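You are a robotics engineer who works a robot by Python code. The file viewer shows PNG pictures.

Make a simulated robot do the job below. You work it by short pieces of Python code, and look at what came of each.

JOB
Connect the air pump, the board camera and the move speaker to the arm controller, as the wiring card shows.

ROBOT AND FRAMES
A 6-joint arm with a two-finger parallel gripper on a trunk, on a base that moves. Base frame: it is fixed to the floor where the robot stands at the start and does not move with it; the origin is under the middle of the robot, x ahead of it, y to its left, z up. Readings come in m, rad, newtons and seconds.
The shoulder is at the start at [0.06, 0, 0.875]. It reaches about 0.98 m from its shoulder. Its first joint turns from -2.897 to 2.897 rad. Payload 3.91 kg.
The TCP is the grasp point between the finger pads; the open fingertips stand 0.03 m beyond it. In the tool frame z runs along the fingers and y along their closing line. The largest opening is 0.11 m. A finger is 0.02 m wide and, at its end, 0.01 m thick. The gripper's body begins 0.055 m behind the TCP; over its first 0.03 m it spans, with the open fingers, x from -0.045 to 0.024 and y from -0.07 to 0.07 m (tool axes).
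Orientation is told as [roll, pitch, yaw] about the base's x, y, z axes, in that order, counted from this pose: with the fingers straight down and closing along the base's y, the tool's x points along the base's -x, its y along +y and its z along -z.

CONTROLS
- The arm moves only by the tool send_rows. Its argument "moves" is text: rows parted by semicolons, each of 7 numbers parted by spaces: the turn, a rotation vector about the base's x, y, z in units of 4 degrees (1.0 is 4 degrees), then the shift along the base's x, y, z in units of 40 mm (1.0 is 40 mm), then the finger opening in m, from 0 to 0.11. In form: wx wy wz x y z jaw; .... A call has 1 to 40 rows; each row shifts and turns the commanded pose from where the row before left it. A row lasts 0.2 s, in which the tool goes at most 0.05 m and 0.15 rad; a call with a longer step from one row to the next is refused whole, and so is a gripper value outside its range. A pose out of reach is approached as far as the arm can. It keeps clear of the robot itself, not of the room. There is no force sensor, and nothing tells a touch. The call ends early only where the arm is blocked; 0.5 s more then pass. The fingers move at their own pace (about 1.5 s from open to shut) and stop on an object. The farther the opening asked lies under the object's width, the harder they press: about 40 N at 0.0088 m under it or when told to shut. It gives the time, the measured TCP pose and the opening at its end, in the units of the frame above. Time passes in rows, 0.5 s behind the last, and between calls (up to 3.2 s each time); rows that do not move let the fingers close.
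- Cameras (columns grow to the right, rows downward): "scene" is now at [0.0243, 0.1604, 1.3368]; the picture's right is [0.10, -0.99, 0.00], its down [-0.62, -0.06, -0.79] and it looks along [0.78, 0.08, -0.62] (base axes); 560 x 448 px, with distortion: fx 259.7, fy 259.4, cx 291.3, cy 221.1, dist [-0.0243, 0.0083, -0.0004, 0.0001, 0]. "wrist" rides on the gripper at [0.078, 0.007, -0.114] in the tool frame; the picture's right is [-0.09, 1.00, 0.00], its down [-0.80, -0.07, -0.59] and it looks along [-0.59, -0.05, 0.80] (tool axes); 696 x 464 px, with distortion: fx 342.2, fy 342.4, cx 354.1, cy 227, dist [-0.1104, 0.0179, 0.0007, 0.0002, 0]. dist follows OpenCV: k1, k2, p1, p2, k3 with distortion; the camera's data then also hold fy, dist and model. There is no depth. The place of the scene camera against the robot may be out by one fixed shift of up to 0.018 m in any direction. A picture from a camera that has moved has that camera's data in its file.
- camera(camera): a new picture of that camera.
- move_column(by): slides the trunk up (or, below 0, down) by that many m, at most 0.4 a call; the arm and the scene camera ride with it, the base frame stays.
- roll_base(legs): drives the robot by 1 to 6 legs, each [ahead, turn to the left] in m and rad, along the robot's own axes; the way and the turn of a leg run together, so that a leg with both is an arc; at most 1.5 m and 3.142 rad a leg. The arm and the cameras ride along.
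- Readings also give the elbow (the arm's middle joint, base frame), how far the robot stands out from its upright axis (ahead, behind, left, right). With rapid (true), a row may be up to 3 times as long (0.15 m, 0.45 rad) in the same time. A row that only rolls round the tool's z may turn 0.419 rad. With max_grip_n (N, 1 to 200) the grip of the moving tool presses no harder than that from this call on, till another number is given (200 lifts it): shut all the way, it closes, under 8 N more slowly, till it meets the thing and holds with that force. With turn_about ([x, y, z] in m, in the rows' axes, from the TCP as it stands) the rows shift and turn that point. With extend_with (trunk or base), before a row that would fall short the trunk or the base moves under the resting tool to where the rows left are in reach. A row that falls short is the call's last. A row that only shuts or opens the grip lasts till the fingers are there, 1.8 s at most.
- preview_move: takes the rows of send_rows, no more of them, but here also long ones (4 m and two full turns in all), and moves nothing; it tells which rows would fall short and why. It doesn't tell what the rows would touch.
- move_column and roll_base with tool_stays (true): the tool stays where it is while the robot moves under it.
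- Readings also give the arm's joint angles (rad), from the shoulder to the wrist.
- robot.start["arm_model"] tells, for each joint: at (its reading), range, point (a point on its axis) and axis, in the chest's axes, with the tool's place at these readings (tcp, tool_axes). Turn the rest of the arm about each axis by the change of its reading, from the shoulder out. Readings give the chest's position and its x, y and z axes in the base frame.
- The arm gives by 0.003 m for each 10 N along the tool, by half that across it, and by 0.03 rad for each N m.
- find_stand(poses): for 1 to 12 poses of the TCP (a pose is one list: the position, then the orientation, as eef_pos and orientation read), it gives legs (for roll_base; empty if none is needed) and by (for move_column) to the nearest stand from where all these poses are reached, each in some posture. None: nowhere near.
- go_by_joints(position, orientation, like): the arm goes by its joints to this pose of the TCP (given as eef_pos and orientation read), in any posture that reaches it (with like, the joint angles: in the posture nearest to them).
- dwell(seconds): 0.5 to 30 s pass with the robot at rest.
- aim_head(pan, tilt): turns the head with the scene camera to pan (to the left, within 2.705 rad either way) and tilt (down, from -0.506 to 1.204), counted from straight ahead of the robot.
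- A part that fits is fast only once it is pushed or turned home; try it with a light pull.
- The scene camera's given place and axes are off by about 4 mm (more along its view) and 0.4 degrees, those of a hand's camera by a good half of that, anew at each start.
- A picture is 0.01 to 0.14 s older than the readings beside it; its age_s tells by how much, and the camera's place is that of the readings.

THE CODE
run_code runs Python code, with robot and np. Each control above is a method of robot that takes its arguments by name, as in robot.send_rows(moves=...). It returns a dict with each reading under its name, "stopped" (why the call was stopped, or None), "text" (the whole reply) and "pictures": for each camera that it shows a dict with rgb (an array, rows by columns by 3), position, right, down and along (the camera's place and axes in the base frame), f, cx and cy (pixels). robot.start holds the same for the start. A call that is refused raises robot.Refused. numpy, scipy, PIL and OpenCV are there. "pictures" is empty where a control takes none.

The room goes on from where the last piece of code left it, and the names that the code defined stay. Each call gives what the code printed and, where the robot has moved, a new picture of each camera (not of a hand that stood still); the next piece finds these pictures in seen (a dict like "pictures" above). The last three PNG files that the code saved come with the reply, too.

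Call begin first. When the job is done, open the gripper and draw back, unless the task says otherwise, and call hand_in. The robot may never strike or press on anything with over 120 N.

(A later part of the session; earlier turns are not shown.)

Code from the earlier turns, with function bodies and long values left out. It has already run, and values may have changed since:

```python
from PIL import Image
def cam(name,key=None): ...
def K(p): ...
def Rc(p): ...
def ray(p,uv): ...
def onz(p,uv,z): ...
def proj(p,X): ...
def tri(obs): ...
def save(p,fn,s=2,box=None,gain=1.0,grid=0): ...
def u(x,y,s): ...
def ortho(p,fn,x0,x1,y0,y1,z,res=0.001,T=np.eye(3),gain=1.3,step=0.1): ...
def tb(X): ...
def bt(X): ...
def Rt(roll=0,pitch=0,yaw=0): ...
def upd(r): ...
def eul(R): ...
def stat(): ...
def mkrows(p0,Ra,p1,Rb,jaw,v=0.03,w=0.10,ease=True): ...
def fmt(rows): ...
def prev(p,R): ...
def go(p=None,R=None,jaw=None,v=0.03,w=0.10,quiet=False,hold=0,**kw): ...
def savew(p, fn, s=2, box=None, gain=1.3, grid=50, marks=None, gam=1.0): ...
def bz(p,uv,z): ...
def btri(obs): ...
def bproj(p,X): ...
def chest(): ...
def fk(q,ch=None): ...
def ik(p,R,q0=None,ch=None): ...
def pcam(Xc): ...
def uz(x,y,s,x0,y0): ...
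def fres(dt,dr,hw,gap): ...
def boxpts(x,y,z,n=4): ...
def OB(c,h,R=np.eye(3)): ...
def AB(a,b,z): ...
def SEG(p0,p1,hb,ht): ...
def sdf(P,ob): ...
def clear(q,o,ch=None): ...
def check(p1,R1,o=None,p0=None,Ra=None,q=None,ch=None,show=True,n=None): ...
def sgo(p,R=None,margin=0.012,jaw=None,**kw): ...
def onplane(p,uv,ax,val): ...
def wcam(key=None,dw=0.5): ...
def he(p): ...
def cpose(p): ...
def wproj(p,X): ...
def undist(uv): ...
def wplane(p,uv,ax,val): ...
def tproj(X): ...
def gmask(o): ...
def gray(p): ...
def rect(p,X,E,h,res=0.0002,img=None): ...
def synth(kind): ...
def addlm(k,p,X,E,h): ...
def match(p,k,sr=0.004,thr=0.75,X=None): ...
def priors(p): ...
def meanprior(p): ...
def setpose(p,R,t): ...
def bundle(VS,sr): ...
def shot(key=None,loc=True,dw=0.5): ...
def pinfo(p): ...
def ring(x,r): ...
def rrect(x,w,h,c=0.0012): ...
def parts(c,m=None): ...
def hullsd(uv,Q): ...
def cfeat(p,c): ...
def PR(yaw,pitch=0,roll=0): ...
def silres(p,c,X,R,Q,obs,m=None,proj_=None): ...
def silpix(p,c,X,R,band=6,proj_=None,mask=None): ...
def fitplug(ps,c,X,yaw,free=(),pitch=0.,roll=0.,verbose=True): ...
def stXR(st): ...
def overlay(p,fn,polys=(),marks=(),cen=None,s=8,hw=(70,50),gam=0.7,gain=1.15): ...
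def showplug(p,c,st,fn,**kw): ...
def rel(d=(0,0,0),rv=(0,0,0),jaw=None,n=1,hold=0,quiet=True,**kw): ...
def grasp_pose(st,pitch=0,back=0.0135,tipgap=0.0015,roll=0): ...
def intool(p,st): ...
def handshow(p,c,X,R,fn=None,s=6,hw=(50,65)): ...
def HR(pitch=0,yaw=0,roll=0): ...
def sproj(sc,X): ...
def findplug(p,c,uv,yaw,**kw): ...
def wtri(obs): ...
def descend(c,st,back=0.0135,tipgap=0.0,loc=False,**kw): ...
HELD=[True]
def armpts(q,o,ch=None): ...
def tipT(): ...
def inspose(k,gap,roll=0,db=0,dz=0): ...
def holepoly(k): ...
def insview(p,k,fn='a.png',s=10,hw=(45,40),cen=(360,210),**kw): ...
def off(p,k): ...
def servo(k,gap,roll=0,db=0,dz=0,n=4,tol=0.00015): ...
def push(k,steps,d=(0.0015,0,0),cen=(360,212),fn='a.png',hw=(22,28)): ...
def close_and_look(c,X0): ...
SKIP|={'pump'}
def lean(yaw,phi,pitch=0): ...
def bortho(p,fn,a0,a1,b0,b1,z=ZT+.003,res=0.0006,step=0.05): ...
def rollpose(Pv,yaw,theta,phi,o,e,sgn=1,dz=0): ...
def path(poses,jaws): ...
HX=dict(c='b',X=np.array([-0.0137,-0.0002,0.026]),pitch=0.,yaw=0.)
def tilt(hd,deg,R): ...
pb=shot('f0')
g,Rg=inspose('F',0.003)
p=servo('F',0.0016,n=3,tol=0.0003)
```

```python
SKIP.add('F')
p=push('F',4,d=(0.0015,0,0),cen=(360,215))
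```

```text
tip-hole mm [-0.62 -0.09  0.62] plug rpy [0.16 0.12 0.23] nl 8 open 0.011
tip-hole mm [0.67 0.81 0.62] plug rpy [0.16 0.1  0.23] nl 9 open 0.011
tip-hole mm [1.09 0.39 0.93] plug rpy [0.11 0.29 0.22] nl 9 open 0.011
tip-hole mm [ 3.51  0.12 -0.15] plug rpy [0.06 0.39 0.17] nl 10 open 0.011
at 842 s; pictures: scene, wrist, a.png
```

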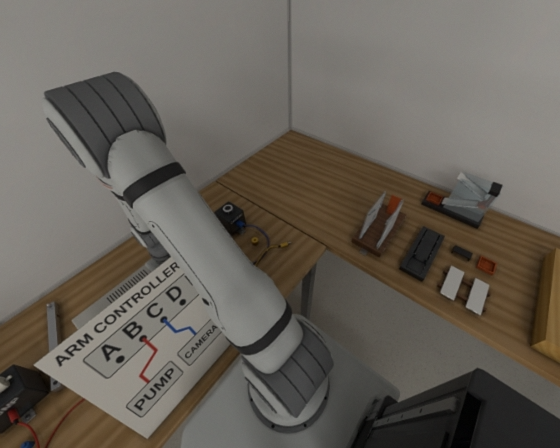

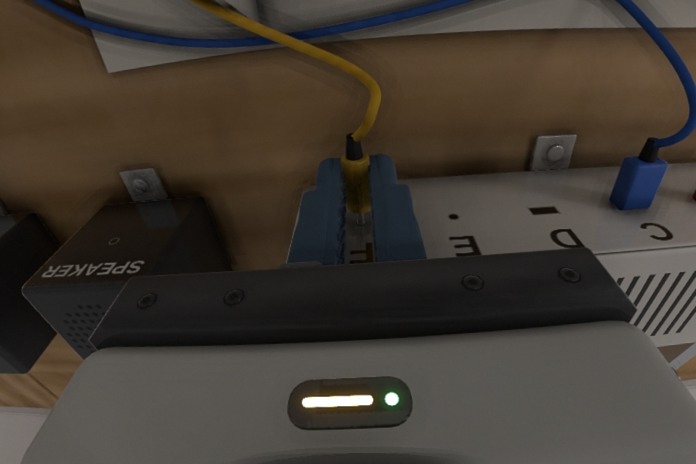

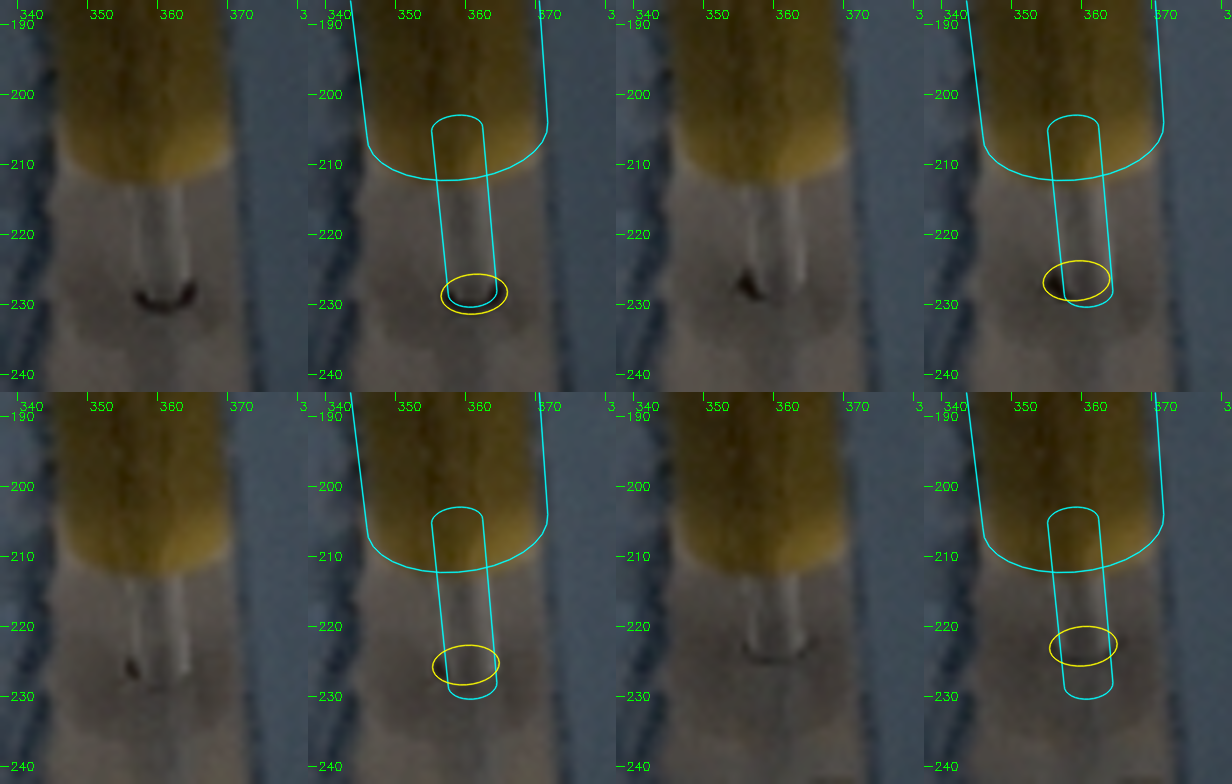

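```python
p=push('F',6,d=(0.0023,-0.00003,-0.0001),cen=(360,212),hw=(22,24))
```

```text
tip-hole mm [ 4.35  0.11 -0.14] plug rpy [0.08 0.42 0.19] nl 10 open 0.011
tip-hole mm [ 7.01  0.09 -0.14] plug rpy [0.11 0.4  0.22] nl 10 open 0.011
tip-hole mm [ 8.04  0.06 -0.19] plug rpy [0.17 0.43 0.25] nl 11 open 0.011
tip-hole mm [ 9.17  0.04 -0.16] plug rpy [0.16 0.63 0.24] nl 11 open 0.011
tip-hole mm [ 9.94  0.07 -0.19] plug rpy [0.08 0.86 0.15] nl 11 open 0.011
tip-hole mm [13.27  0.08 -0.22] plug rpy [0.2  0.61 0.26] nl 11 open 0.011
at 849 s; pictures: scene, wrist, a.png
```

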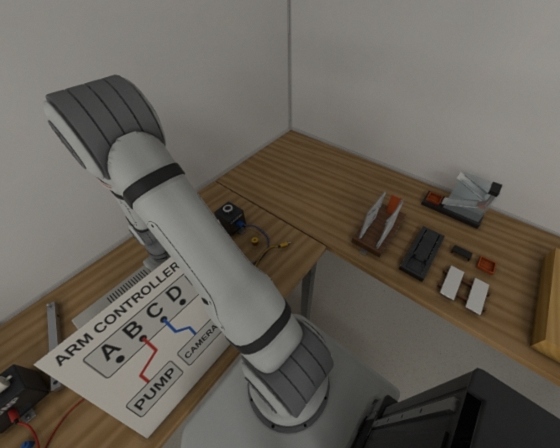

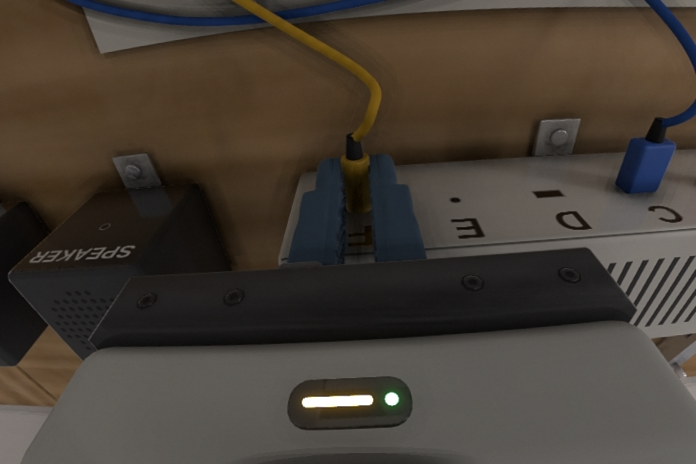

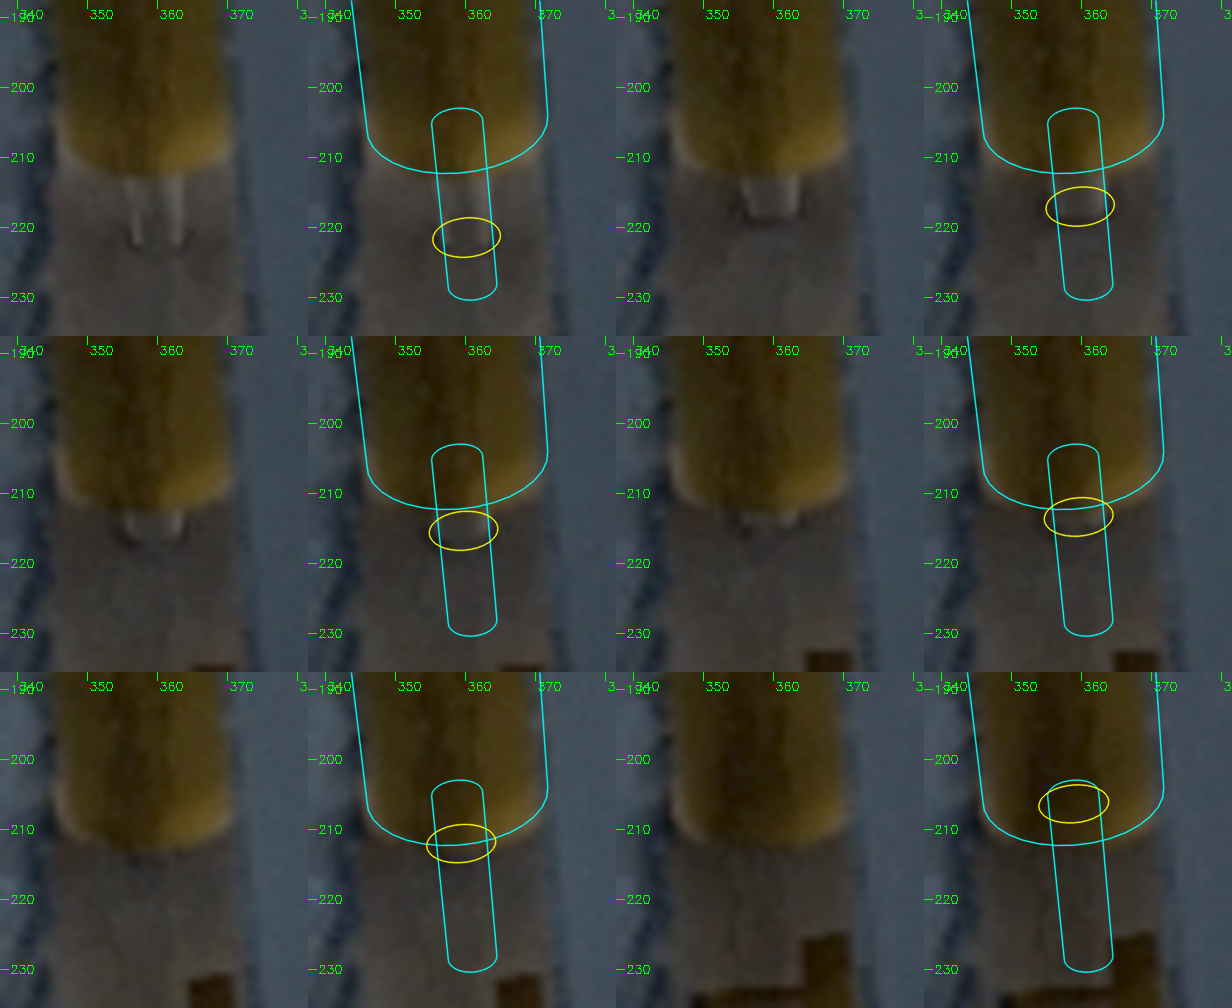

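```python
p=push('F',2,d=(0.0015,0,0),cen=(360,212),hw=(22,24))
```

```text
tip-hole mm [13.81  0.08 -0.24] plug rpy [0.14 0.72 0.23] nl 11 open 0.011
tip-hole mm [13.86  0.07 -0.27] plug rpy [0.17 0.92 0.22] nl 11 open 0.011
at 851 s; pictures: scene, wrist, a.png
```

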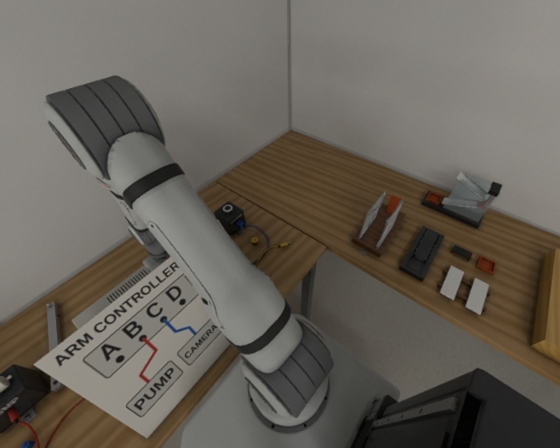

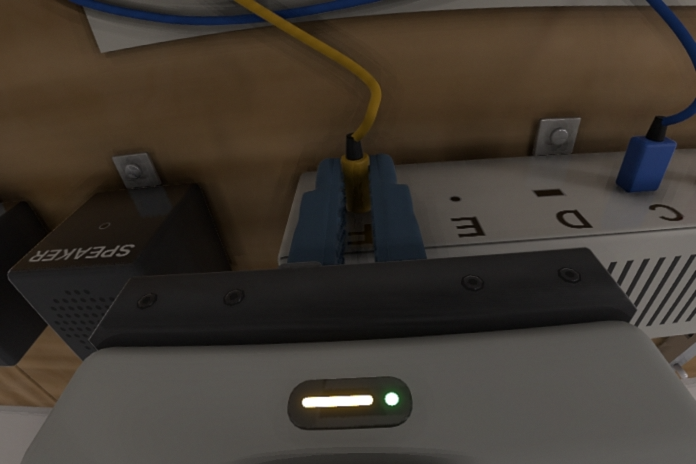

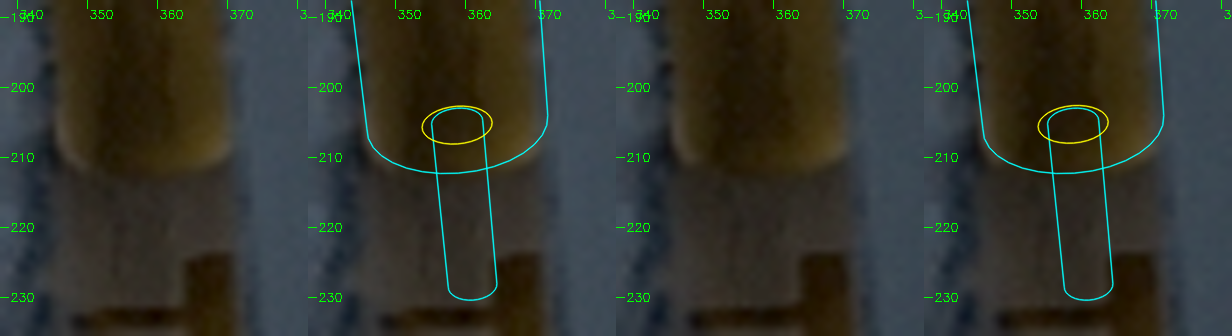

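```python
rel((-0.006,0,0),n=3);p=shot(None);insview(p,'F',None)
p=push('F',2,d=(-0.0011,0,0),hw=(22,24))
```

```text
tip-hole mm [13.85  0.06 -0.16] plug rpy [0.15 0.09 0.23] nl 11 open 0.011
tip-hole mm [13.85  0.07 -0.15] plug rpy [ 0.12 -0.1   0.22] nl 11 open 0.011
tip-hole mm [13.87  0.09 -0.18] plug rpy [ 0.16 -0.19  0.24] nl 11 open 0.011
at 855 s; pictures: scene, wrist, a.png
```

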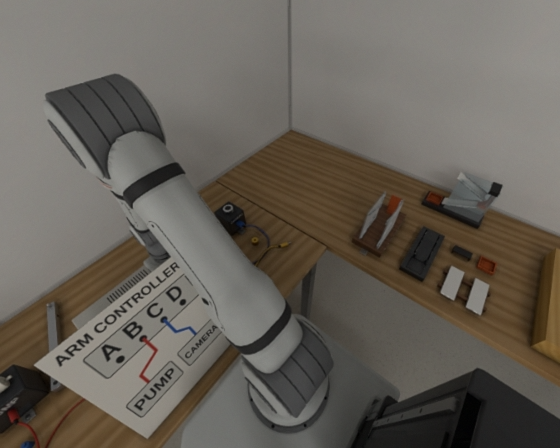

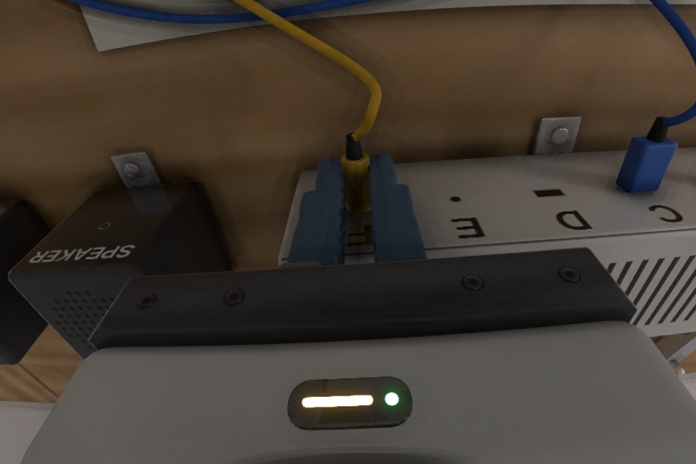

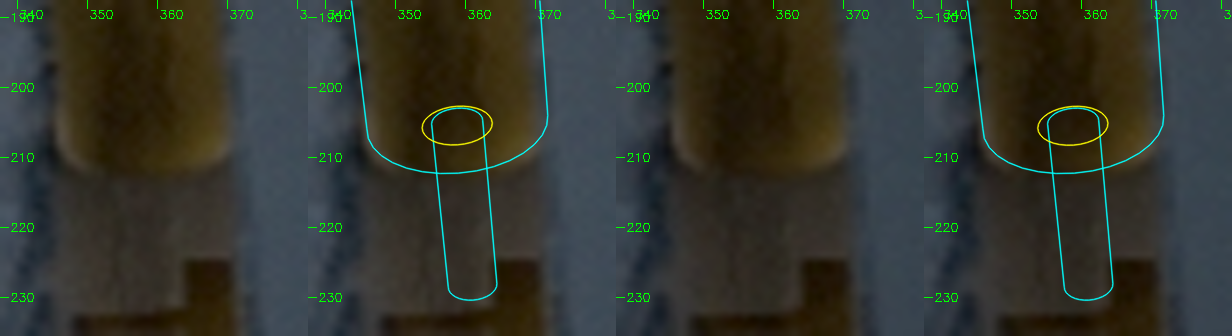

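```python
rel((0.0017,0,0),n=2)
rel(jaw=0.030,n=1,hold=3)
HELD[0]=False
p=shot('f2');savew(p,'b.png',s=4,box=(280,110,440,270),gain=1.4)
go([0.60,-0.328,0.865],Rt(0,12,0),v=0.012,w=0.06)
sgo([0.605,-0.34,0.92],Rt(0,24,0),margin=0.005)
sgo([0.60,-0.47,0.95],Rt(0,24,0))
sgo([0.52,-0.58,0.96],Rt(0,20,0))
p=shot('f3')
bortho(p,'a.png',0.3,0.68,-0.75,-0.25)
```

```text
t 858.5 p [ 0.6001 -0.3261  0.8645] rpy [-0.11 12.15 -0.06] open 0.0297 q [ 0.04  0.64  0.    1.97 -0.02  0.74 -0.04] elb [ 0.42 -0.31  1.36] chest [ 0.095 -0.297  1.066]  
t 859.7 p [ 0.6058 -0.3415  0.9208] rpy [ 0.34 23.95  0.11] open 0.0297 q [ 0.07  0.64  0.    1.8  -0.03  1.12 -0.06] elb [ 0.42 -0.32  1.36] chest [ 0.094 -0.297  1.066]  
t 861.2 p [ 0.6004 -0.4702  0.9488] rpy [-0.11 24.01 -0.23] open 0.0297 q [ 0.3   0.63  0.    1.72 -0.14  1.2  -0.24] elb [ 0.41 -0.38  1.37] chest [ 0.094 -0.297  1.066]  
t 862.8 p [ 0.5195 -0.58    0.9602] rpy [ 0.11 20.11  0.17] open 0.0297 q [ 0.56  0.53  0.    1.84 -0.22  1.08 -0.44] elb [ 0.35 -0.43  1.39] chest [ 0.095 -0.297  1.066]
at 863 s; pictures: scene, wrist, b.png, a.png
```

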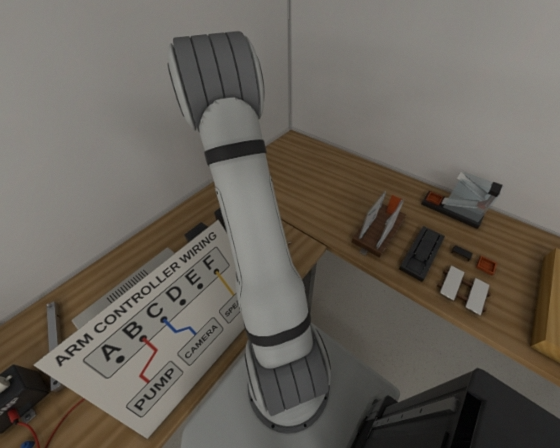

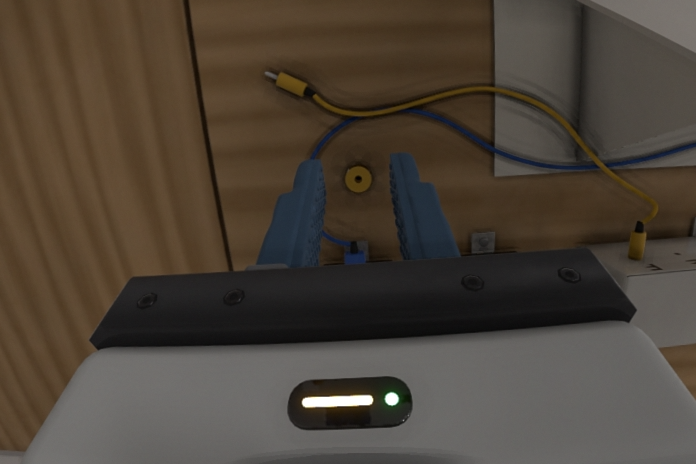

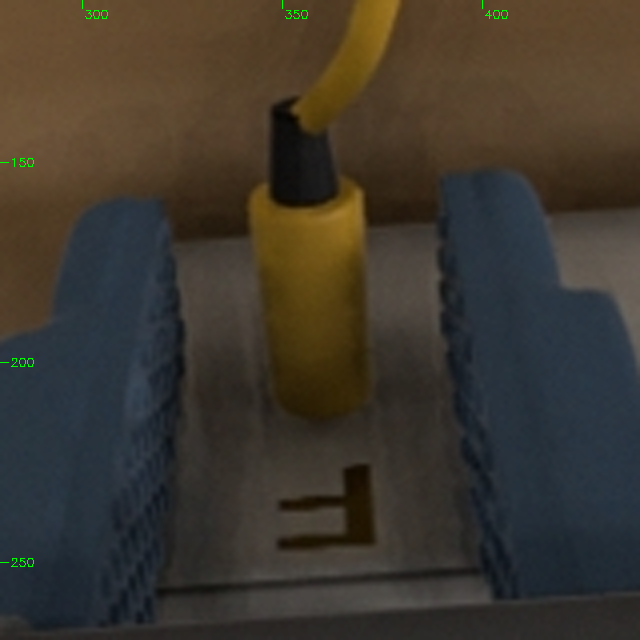

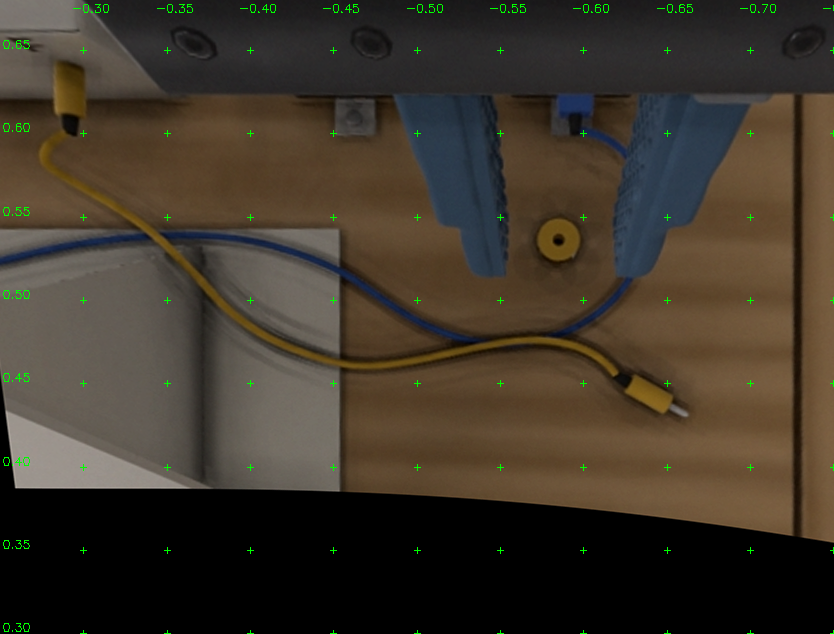

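```python
p00=p
st=findplug(p,'y',(279,78),-120)
sgo([0.46,-0.63,0.91],Rt(0,0,-60))
g,Rg=grasp_pose(st,tipgap=0)
sgo(g+[0.01,0.015,0.07],Rg)
p0=shot('y3',loc=False)
sgo(g+[0,0,0.025],Rg)
p=shot('y4',loc=False)
st=fitplug([p0,p],'y',stXR(st)[0],st['yaw'])
st2=fitplug([p00,p0,p],'y',stXR(st)[0],st['yaw'],free=('z','pitch'))
Image.fromarray(np.hstack([showplug(q,'y',st,None,s=7,hw=(35,55)) for q in(p00,p0,p)])).save('a.png')
```

```text
{'a': 0.43763, 'b': -0.64876, 'yaw': -118.52591} rms 0.347
t 866.4 p [ 0.4585 -0.6308  0.9096] rpy [  0.29   0.17 -60.1 ] open 0.0297 q [0.82 0.48 0.   2.08 0.01 0.58 0.21] elb [ 0.3  -0.46  1.4 ] chest [ 0.095 -0.297  1.066]  
t 869.1 p [ 0.4533 -0.6212  0.86  ] rpy [  -0.52   -0.06 -118.43] open 0.0297 q [ 0.81  0.57  0.    2.12 -0.01  0.45  1.25] elb [ 0.32 -0.48  1.38] chest [ 0.094 -0.297  1.066]  
t 870.4 p [ 0.4434 -0.6366  0.8135] rpy [   0.     -0.29 -118.49] open 0.0297 q [ 0.85  0.69  0.    2.1  -0.01  0.35  1.22] elb [ 0.34 -0.51  1.35] chest [ 0.095 -0.297  1.066]  
{'a': 0.43811, 'b': -0.64772, 'yaw': -121.06813} rms 0.275
{'a': 0.43919, 'b': -0.64587, 'yaw': -121.07466, 'z': 0.76869, 'pitch': 6.55791} rms 0.288
at 871 s; pictures: scene, wrist, a.png
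```

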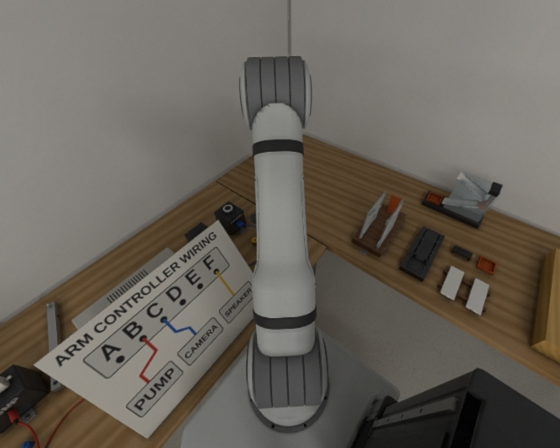

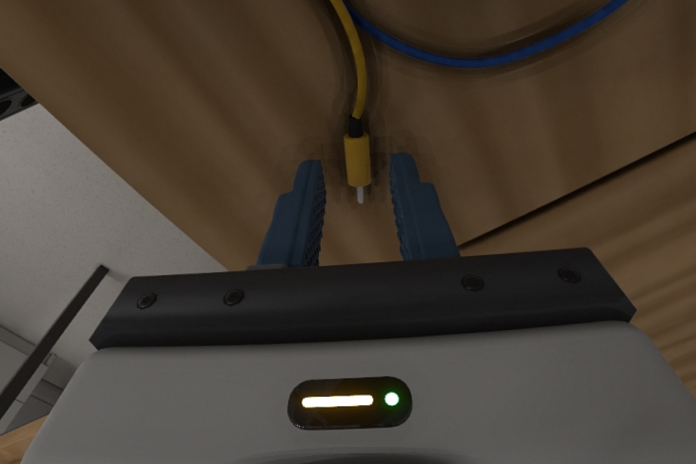

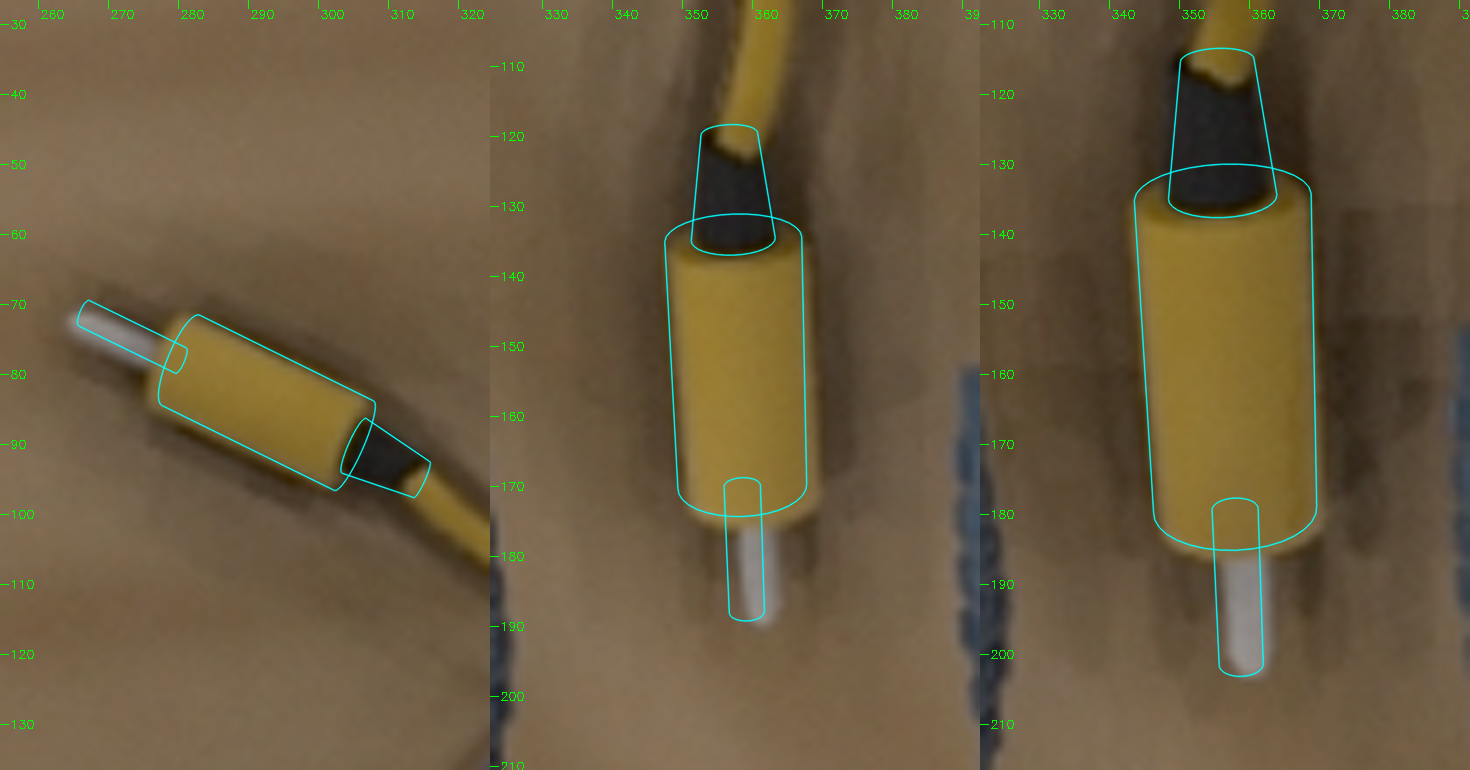

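```python
st.update(a=0.4383,b=-0.6483,yaw=-119.2)
g,Rg=grasp_pose(st,tipgap=0)
go(g+[0,0,0.005],Rg,v=0.01)
p=shot(None,False)
go(g,Rg,v=0.003)
p=shot(None,False);pinfo(p)
X0=np.array([-0.0134,-0.0001,0.025])
handshow(p,'y',X0,HR(),fn='a.png');
```

```text
t 871.7 p [ 0.4436 -0.6357  0.7938] rpy [   0.23    0.23 -119.35] open 0.0297 q [0.85 0.73 0.   2.09 0.01 0.31 1.21] elb [ 0.35 -0.52  1.34] chest [ 0.094 -0.297  1.066]  
t 872.9 p [ 0.4449 -0.6373  0.7904] rpy [   0.     -0.4  -119.23] open 0.0297 q [ 0.85  0.74  0.    2.09 -0.01  0.31  1.23] elb [ 0.35 -0.52  1.33] chest [ 0.095 -0.297  1.066]  
pose [ 0.4455 -0.6377  0.7902] [   0.01   -0.32 -119.2 ] nl 0 open 0.0297
at 873 s; pictures: scene, wrist, a.png
```

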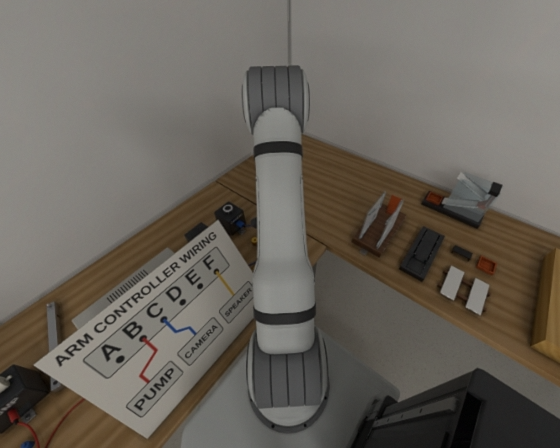

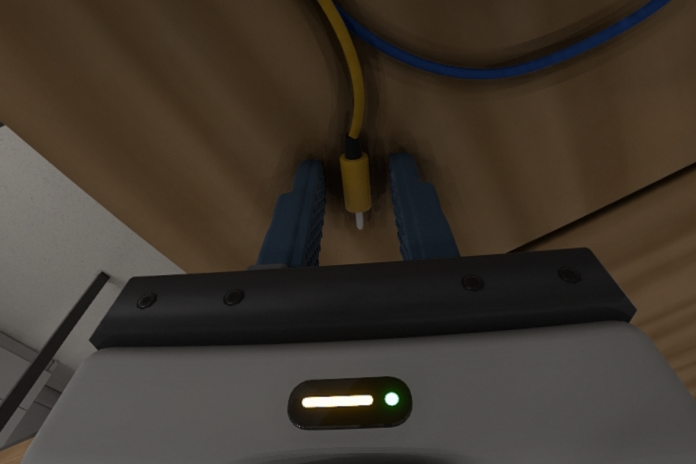

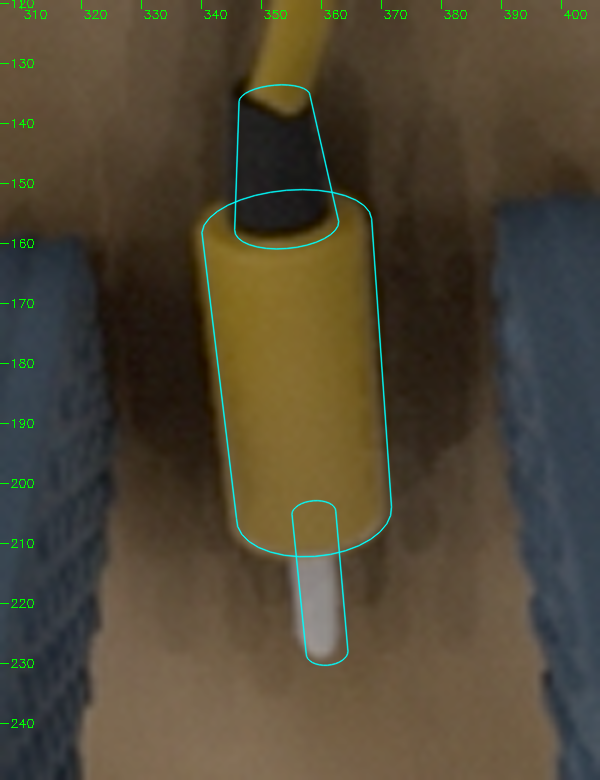

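```python
X0=np.array([-0.0130,-0.0001,0.025])
G0,G1,G2=close_and_look('y',X0)
```

```text
pose [ 0.4455 -0.6377  0.7902] [   0.01   -0.32 -119.24] nl 0 open 0.0112
pose [ 0.4447 -0.6373  0.8238] [  -0.     -0.29 -119.22] nl 0 open 0.0112
at 877 s; pictures: scene, wrist, a.png
```

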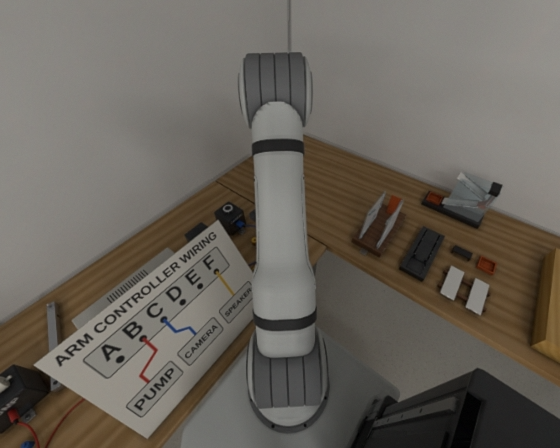

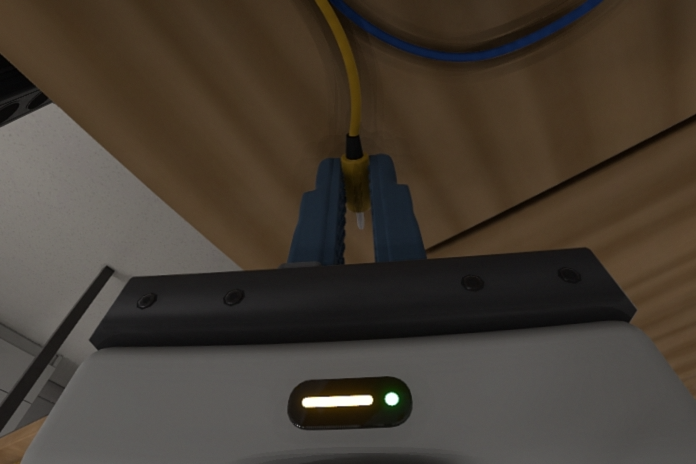

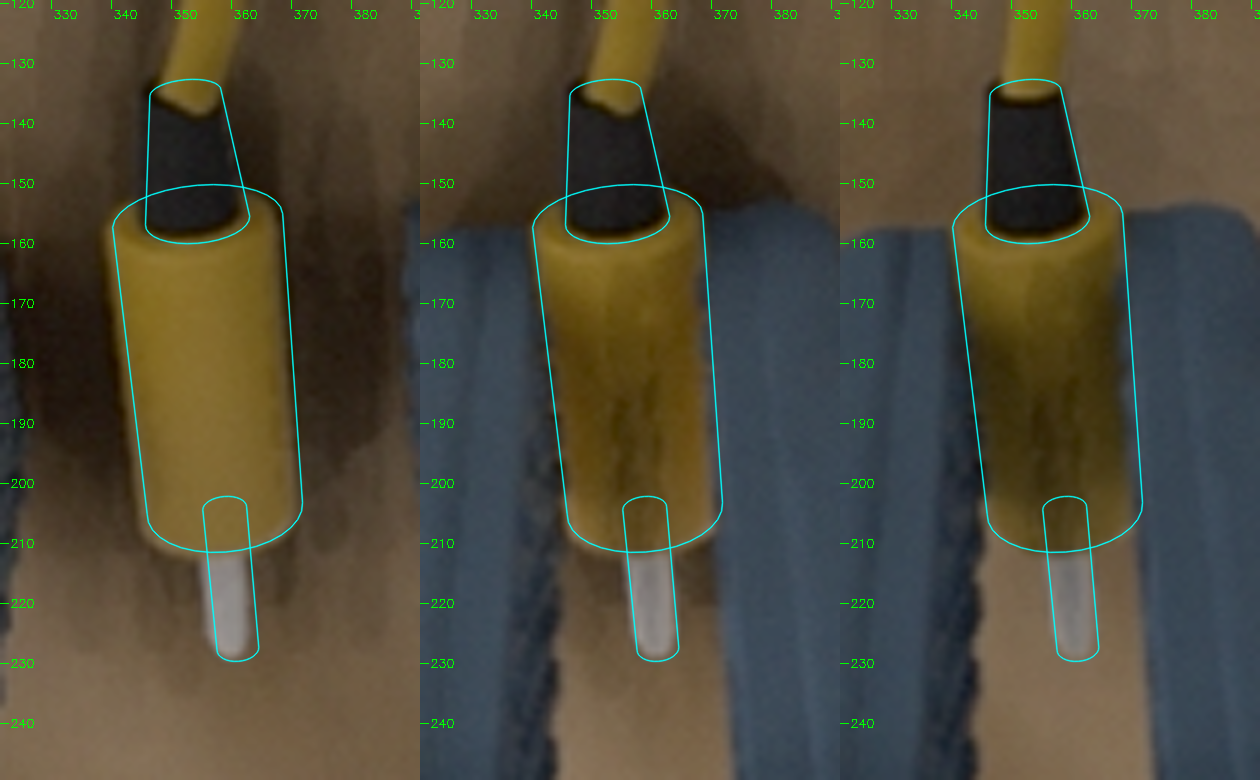

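```python
HX.update(c='y',X=np.array([-0.0130,-0.0001,0.025]),pitch=0.,yaw=0.)
REF=G2
sgo([0.465,-0.61,0.91],Rt(0,0,-90),v=0.012,w=0.08)
sgo([0.51,-0.57,0.98],Rt(0,10,-45),v=0.012,w=0.08)
pb=shot('s0',loc=False);savew(pb,'b.png',s=1)
sgo([0.58,-0.49,1.03],Rt(0,22,-10),v=0.012,w=0.08)
p=shot('s1')
```

```text
t 879.5 p [ 0.4663 -0.6113  0.9102] rpy [  0.    -0.11 -90.18] open 0.0112 q [ 0.77  0.46  0.    2.12 -0.    0.56  0.79] elb [ 0.3  -0.45  1.41] chest [ 0.095 -0.297  1.066]  
t 882.3 p [ 0.5076 -0.5706  0.9799] rpy [  0.    10.54 -44.81] open 0.0112 q [0.65 0.42 0.   1.94 0.02 0.96 0.1 ] elb [ 0.31 -0.42  1.42] chest [ 0.094 -0.297  1.066]  
t 885.5 p [ 0.5784 -0.4904  1.0291] rpy [ 0.29 21.66 -9.91] open 0.0112 q [ 0.38  0.48  0.    1.72 -0.08  1.32 -0.18] elb [ 0.36 -0.38  1.41] chest [ 0.094 -0.297  1.066]
at 886 s; pictures: scene, wrist, b.png
```

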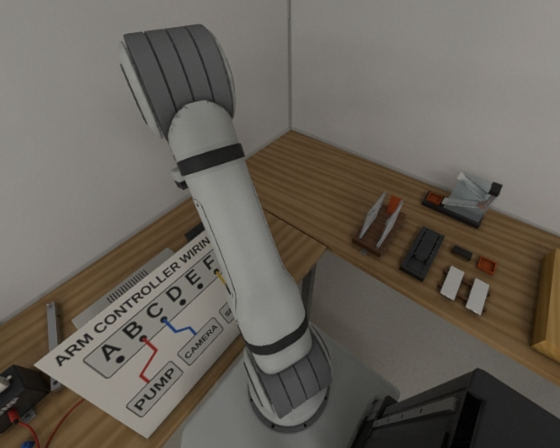

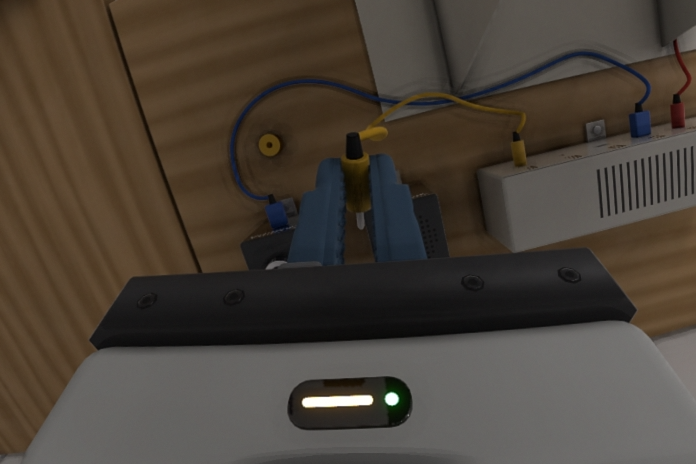

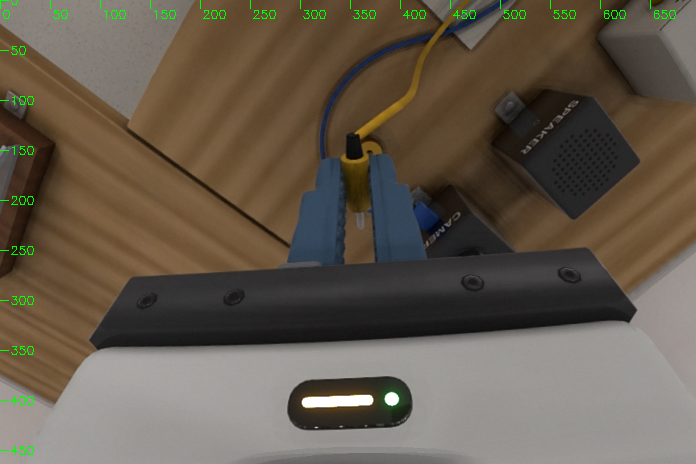

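```python
sgo([0.61,-0.36,1.04],Rt(0,22,0),v=0.012,w=0.08)
sgo([0.61,-0.27,1.0],Rt(0,22,0),v=0.012,w=0.08)
pb=shot('s2');savew(pb,'b.png',s=1)
sgo([0.605,-0.25,0.92],Rt(0,24,0),v=0.01,w=0.08)
p=shot('s3')
```

```text
t 889.0 p [ 0.6103 -0.3588  1.0401] rpy [-0.34 22.29 -0.23] open 0.0112 q [ 0.1   0.46  0.    1.72 -0.05  1.35 -0.09] elb [ 0.36 -0.32  1.41] chest [ 0.095 -0.297  1.066]  
t 891.6 p [ 0.6091 -0.2697  0.9997] rpy [-0.29 21.94 -0.06] open 0.0112 q [-0.07  0.5   0.    1.77  0.02  1.25  0.04] elb [ 0.38 -0.29  1.4 ] chest [ 0.094 -0.297  1.066]  
t 894.5 p [ 0.605  -0.2499  0.9191] rpy [-0.06 23.72  0.11] open 0.0112 q [-0.1   0.64  0.    1.8   0.04  1.11  0.06] elb [ 0.42 -0.27  1.37] chest [ 0.095 -0.297  1.066]
at 895 s; pictures: scene, wrist, b.png
```

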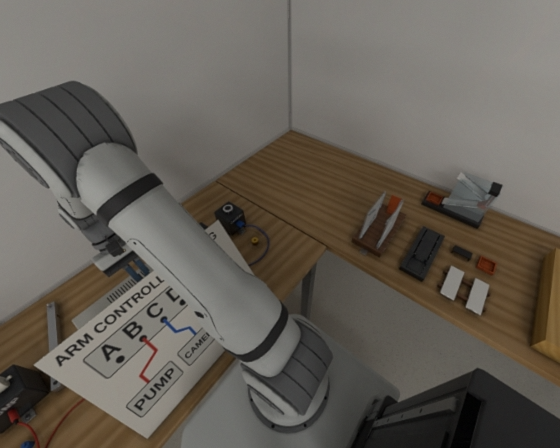

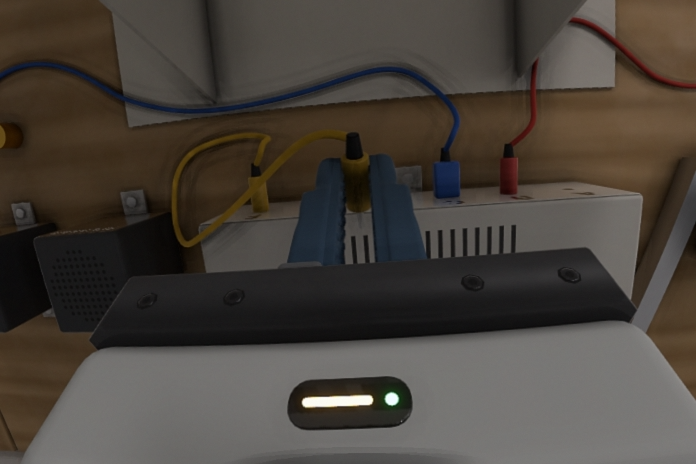

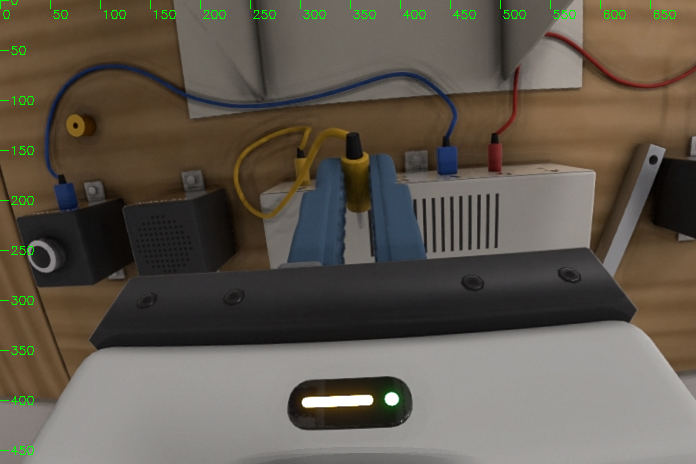

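```python
sgo([0.598,-0.34,0.905],Rt(0,24,0),v=0.01,w=0.08)
pb=shot('s4');savew(pb,'b.png',s=1)
sgo([0.595,-0.41,0.90],Rt(0,24,0),v=0.01,w=0.08)
p=shot('s5')
```

```text
t 897.4 p [ 0.5968 -0.34    0.905 ] rpy [ 0.17 24.29  0.11] open 0.0112 q [ 0.07  0.65  0.    1.83 -0.04  1.08 -0.06] elb [ 0.43 -0.32  1.36] chest [ 0.095 -0.297  1.066]  
t 900.0 p [ 0.5959 -0.4108  0.9005] rpy [-0.23 24.01 -0.11] open 0.0112 q [ 0.2   0.67  0.    1.8  -0.1   1.08 -0.14] elb [ 0.43 -0.35  1.36] chest [ 0.095 -0.297  1.066]
at 901 s; pictures: scene, wrist, b.png
```

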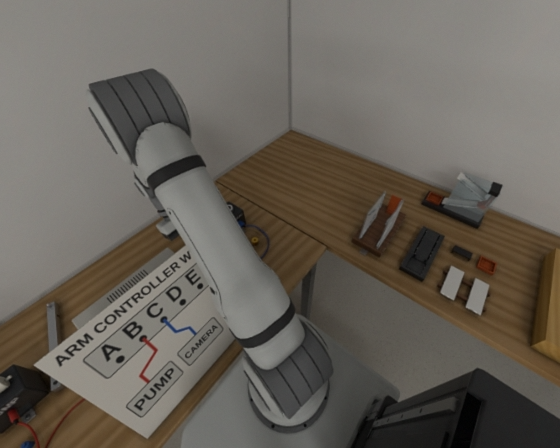

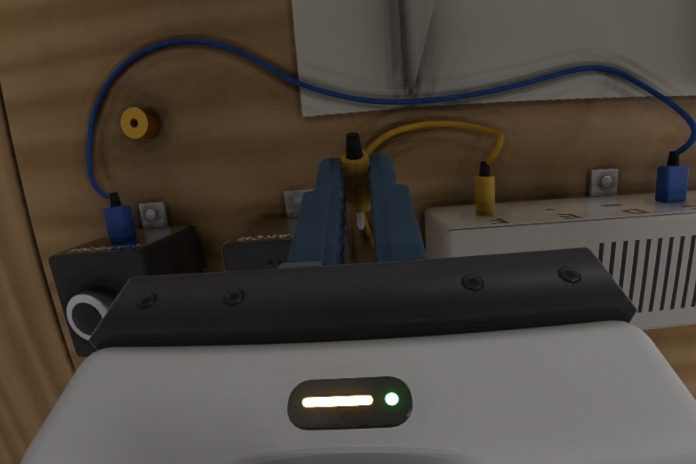

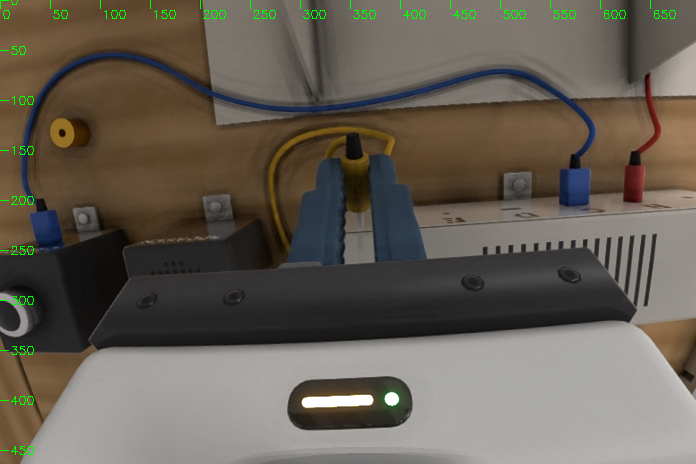

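```python
sgo([0.59,-0.47,0.895],Rt(0,22,0),v=0.01,w=0.08)
pb=shot('s6');savew(pb,'b.png',s=1)
g,Rg=inspose('spk',0.004);print(g)
for r_ in (0,8,15,20):
    g_,R_=inspose('spk',0.004,roll=r_);check(g_,R_,p0=g_+[0,0,0.001],Ra=R_)
```

```text
t 902.4 p [ 0.5885 -0.4694  0.8946] rpy [ 0.11 22.29  0.11] open 0.0112 q [ 0.31  0.69  0.    1.79 -0.14  1.04 -0.23] elb [ 0.42 -0.39  1.35] chest [ 0.094 -0.297  1.066]  
[ 0.5898 -0.4626  0.8296]
  chk ikerr 0.0000 minq5 0.43 q [ 0.35  0.67  0.    2.05  0.    0.43 -0.36] [('plug/spk', 4), ('cam/card', 5), ('finger/spk', 19), ('wristball/card', 38)]
  chk ikerr 0.0000 minq5 0.52 q [ 0.41  0.69  0.    2.    0.26  0.52 -0.65] [('plug/spk', 4), ('cam/card', 4), ('finger/spk', 19), ('body/camdev', 34)]
  chk ikerr 0.0000 minq5 0.62 q [ 0.46  0.72  0.    1.96  0.41  0.62 -0.83] [('plug/spk', 4), ('finger/spk', 19), ('body/camdev', 21), ('cam/card', 23)]
  chk ikerr 0.0000 minq5 0.70 q [ 0.5   0.74  0.    1.93  0.48  0.7  -0.92] [('plug/spk', 4), ('body/camdev', 13), ('finger/spk', 19), ('body/lens', 27)]
at 903 s; pictures: scene, wrist, b.png
```

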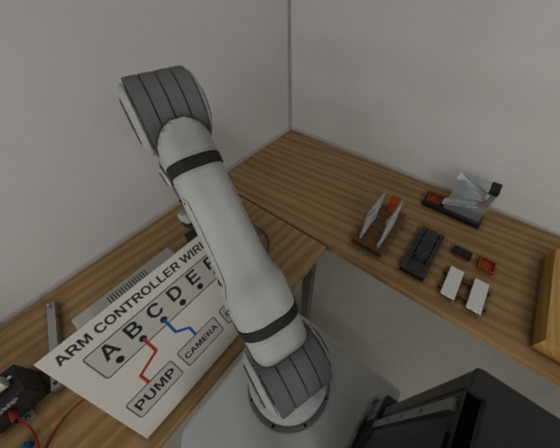

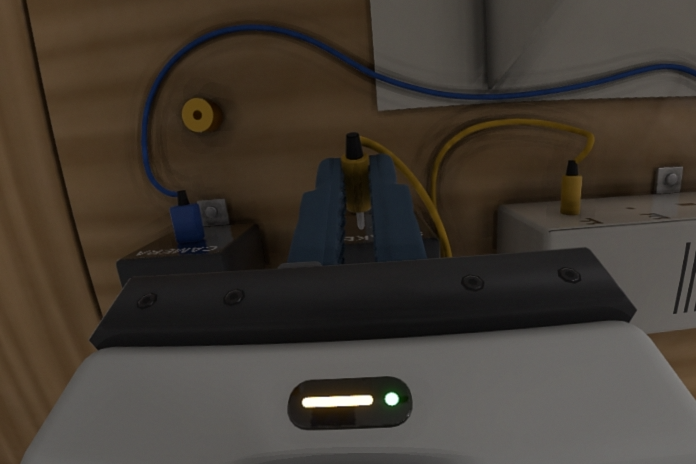

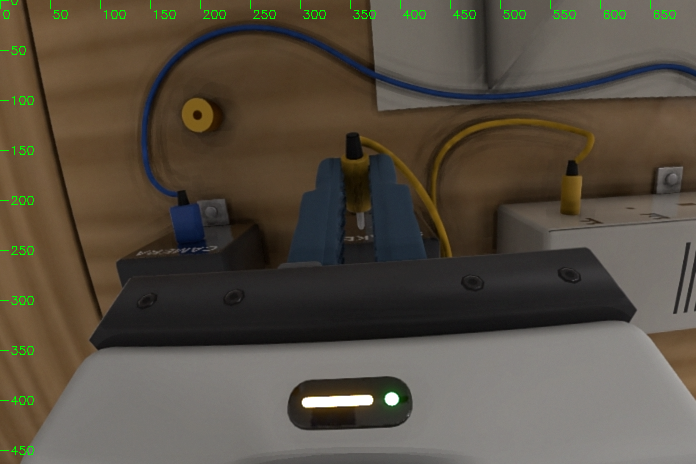

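```python
sgo([0.587,-0.464,0.845],Rt(0,10,0),v=0.008,margin=0.004)
pb=shot('s7');savew(pb,'b.png',s=1)
g,Rg=inspose('spk',0.0035)
go(g,Rg,v=0.006,w=0.04)
p=shot('s8'); print(p.get('ob'))
insview(p,'spk',s=12,hw=(35,30),cen=(360,220),gain=2.0)
```

```text
t 905.0 p [ 0.5859 -0.4648  0.8437] rpy [-0.11 10.37  0.06] open 0.0112 q [ 0.33  0.69  0.    1.94 -0.1   0.68 -0.26] elb [ 0.42 -0.39  1.35] chest [ 0.095 -0.297  1.066]  
t 906.9 p [ 0.5917 -0.4628  0.8287] rpy [-0.06 -0.11 -0.06] open 0.0112 q [ 0.35  0.68  0.    2.04 -0.    0.42 -0.36] elb [ 0.42 -0.4   1.36] chest [ 0.095 -0.297  1.066]  
[('LF', [-0.1, -0.2]), ('wheel', [0.1, -0.1]), ('footR', [0.3, -0.0]), ('tab1cam', [0.7, 0.2]), ('tab2cam', [0.3, 0.1]), ('tC1', [-0.9, 0.1]), ('tC2', [-0.9, 0.0]), ('tC3', [-0.8, -0.0])]
tip-hole mm [-2.97 -0.73 -0.1 ] plug rpy [-0.1  -0.15 -0.06] nl 8 open 0.0112
at 907 s; pictures: scene, wrist, b.png, a.png
```

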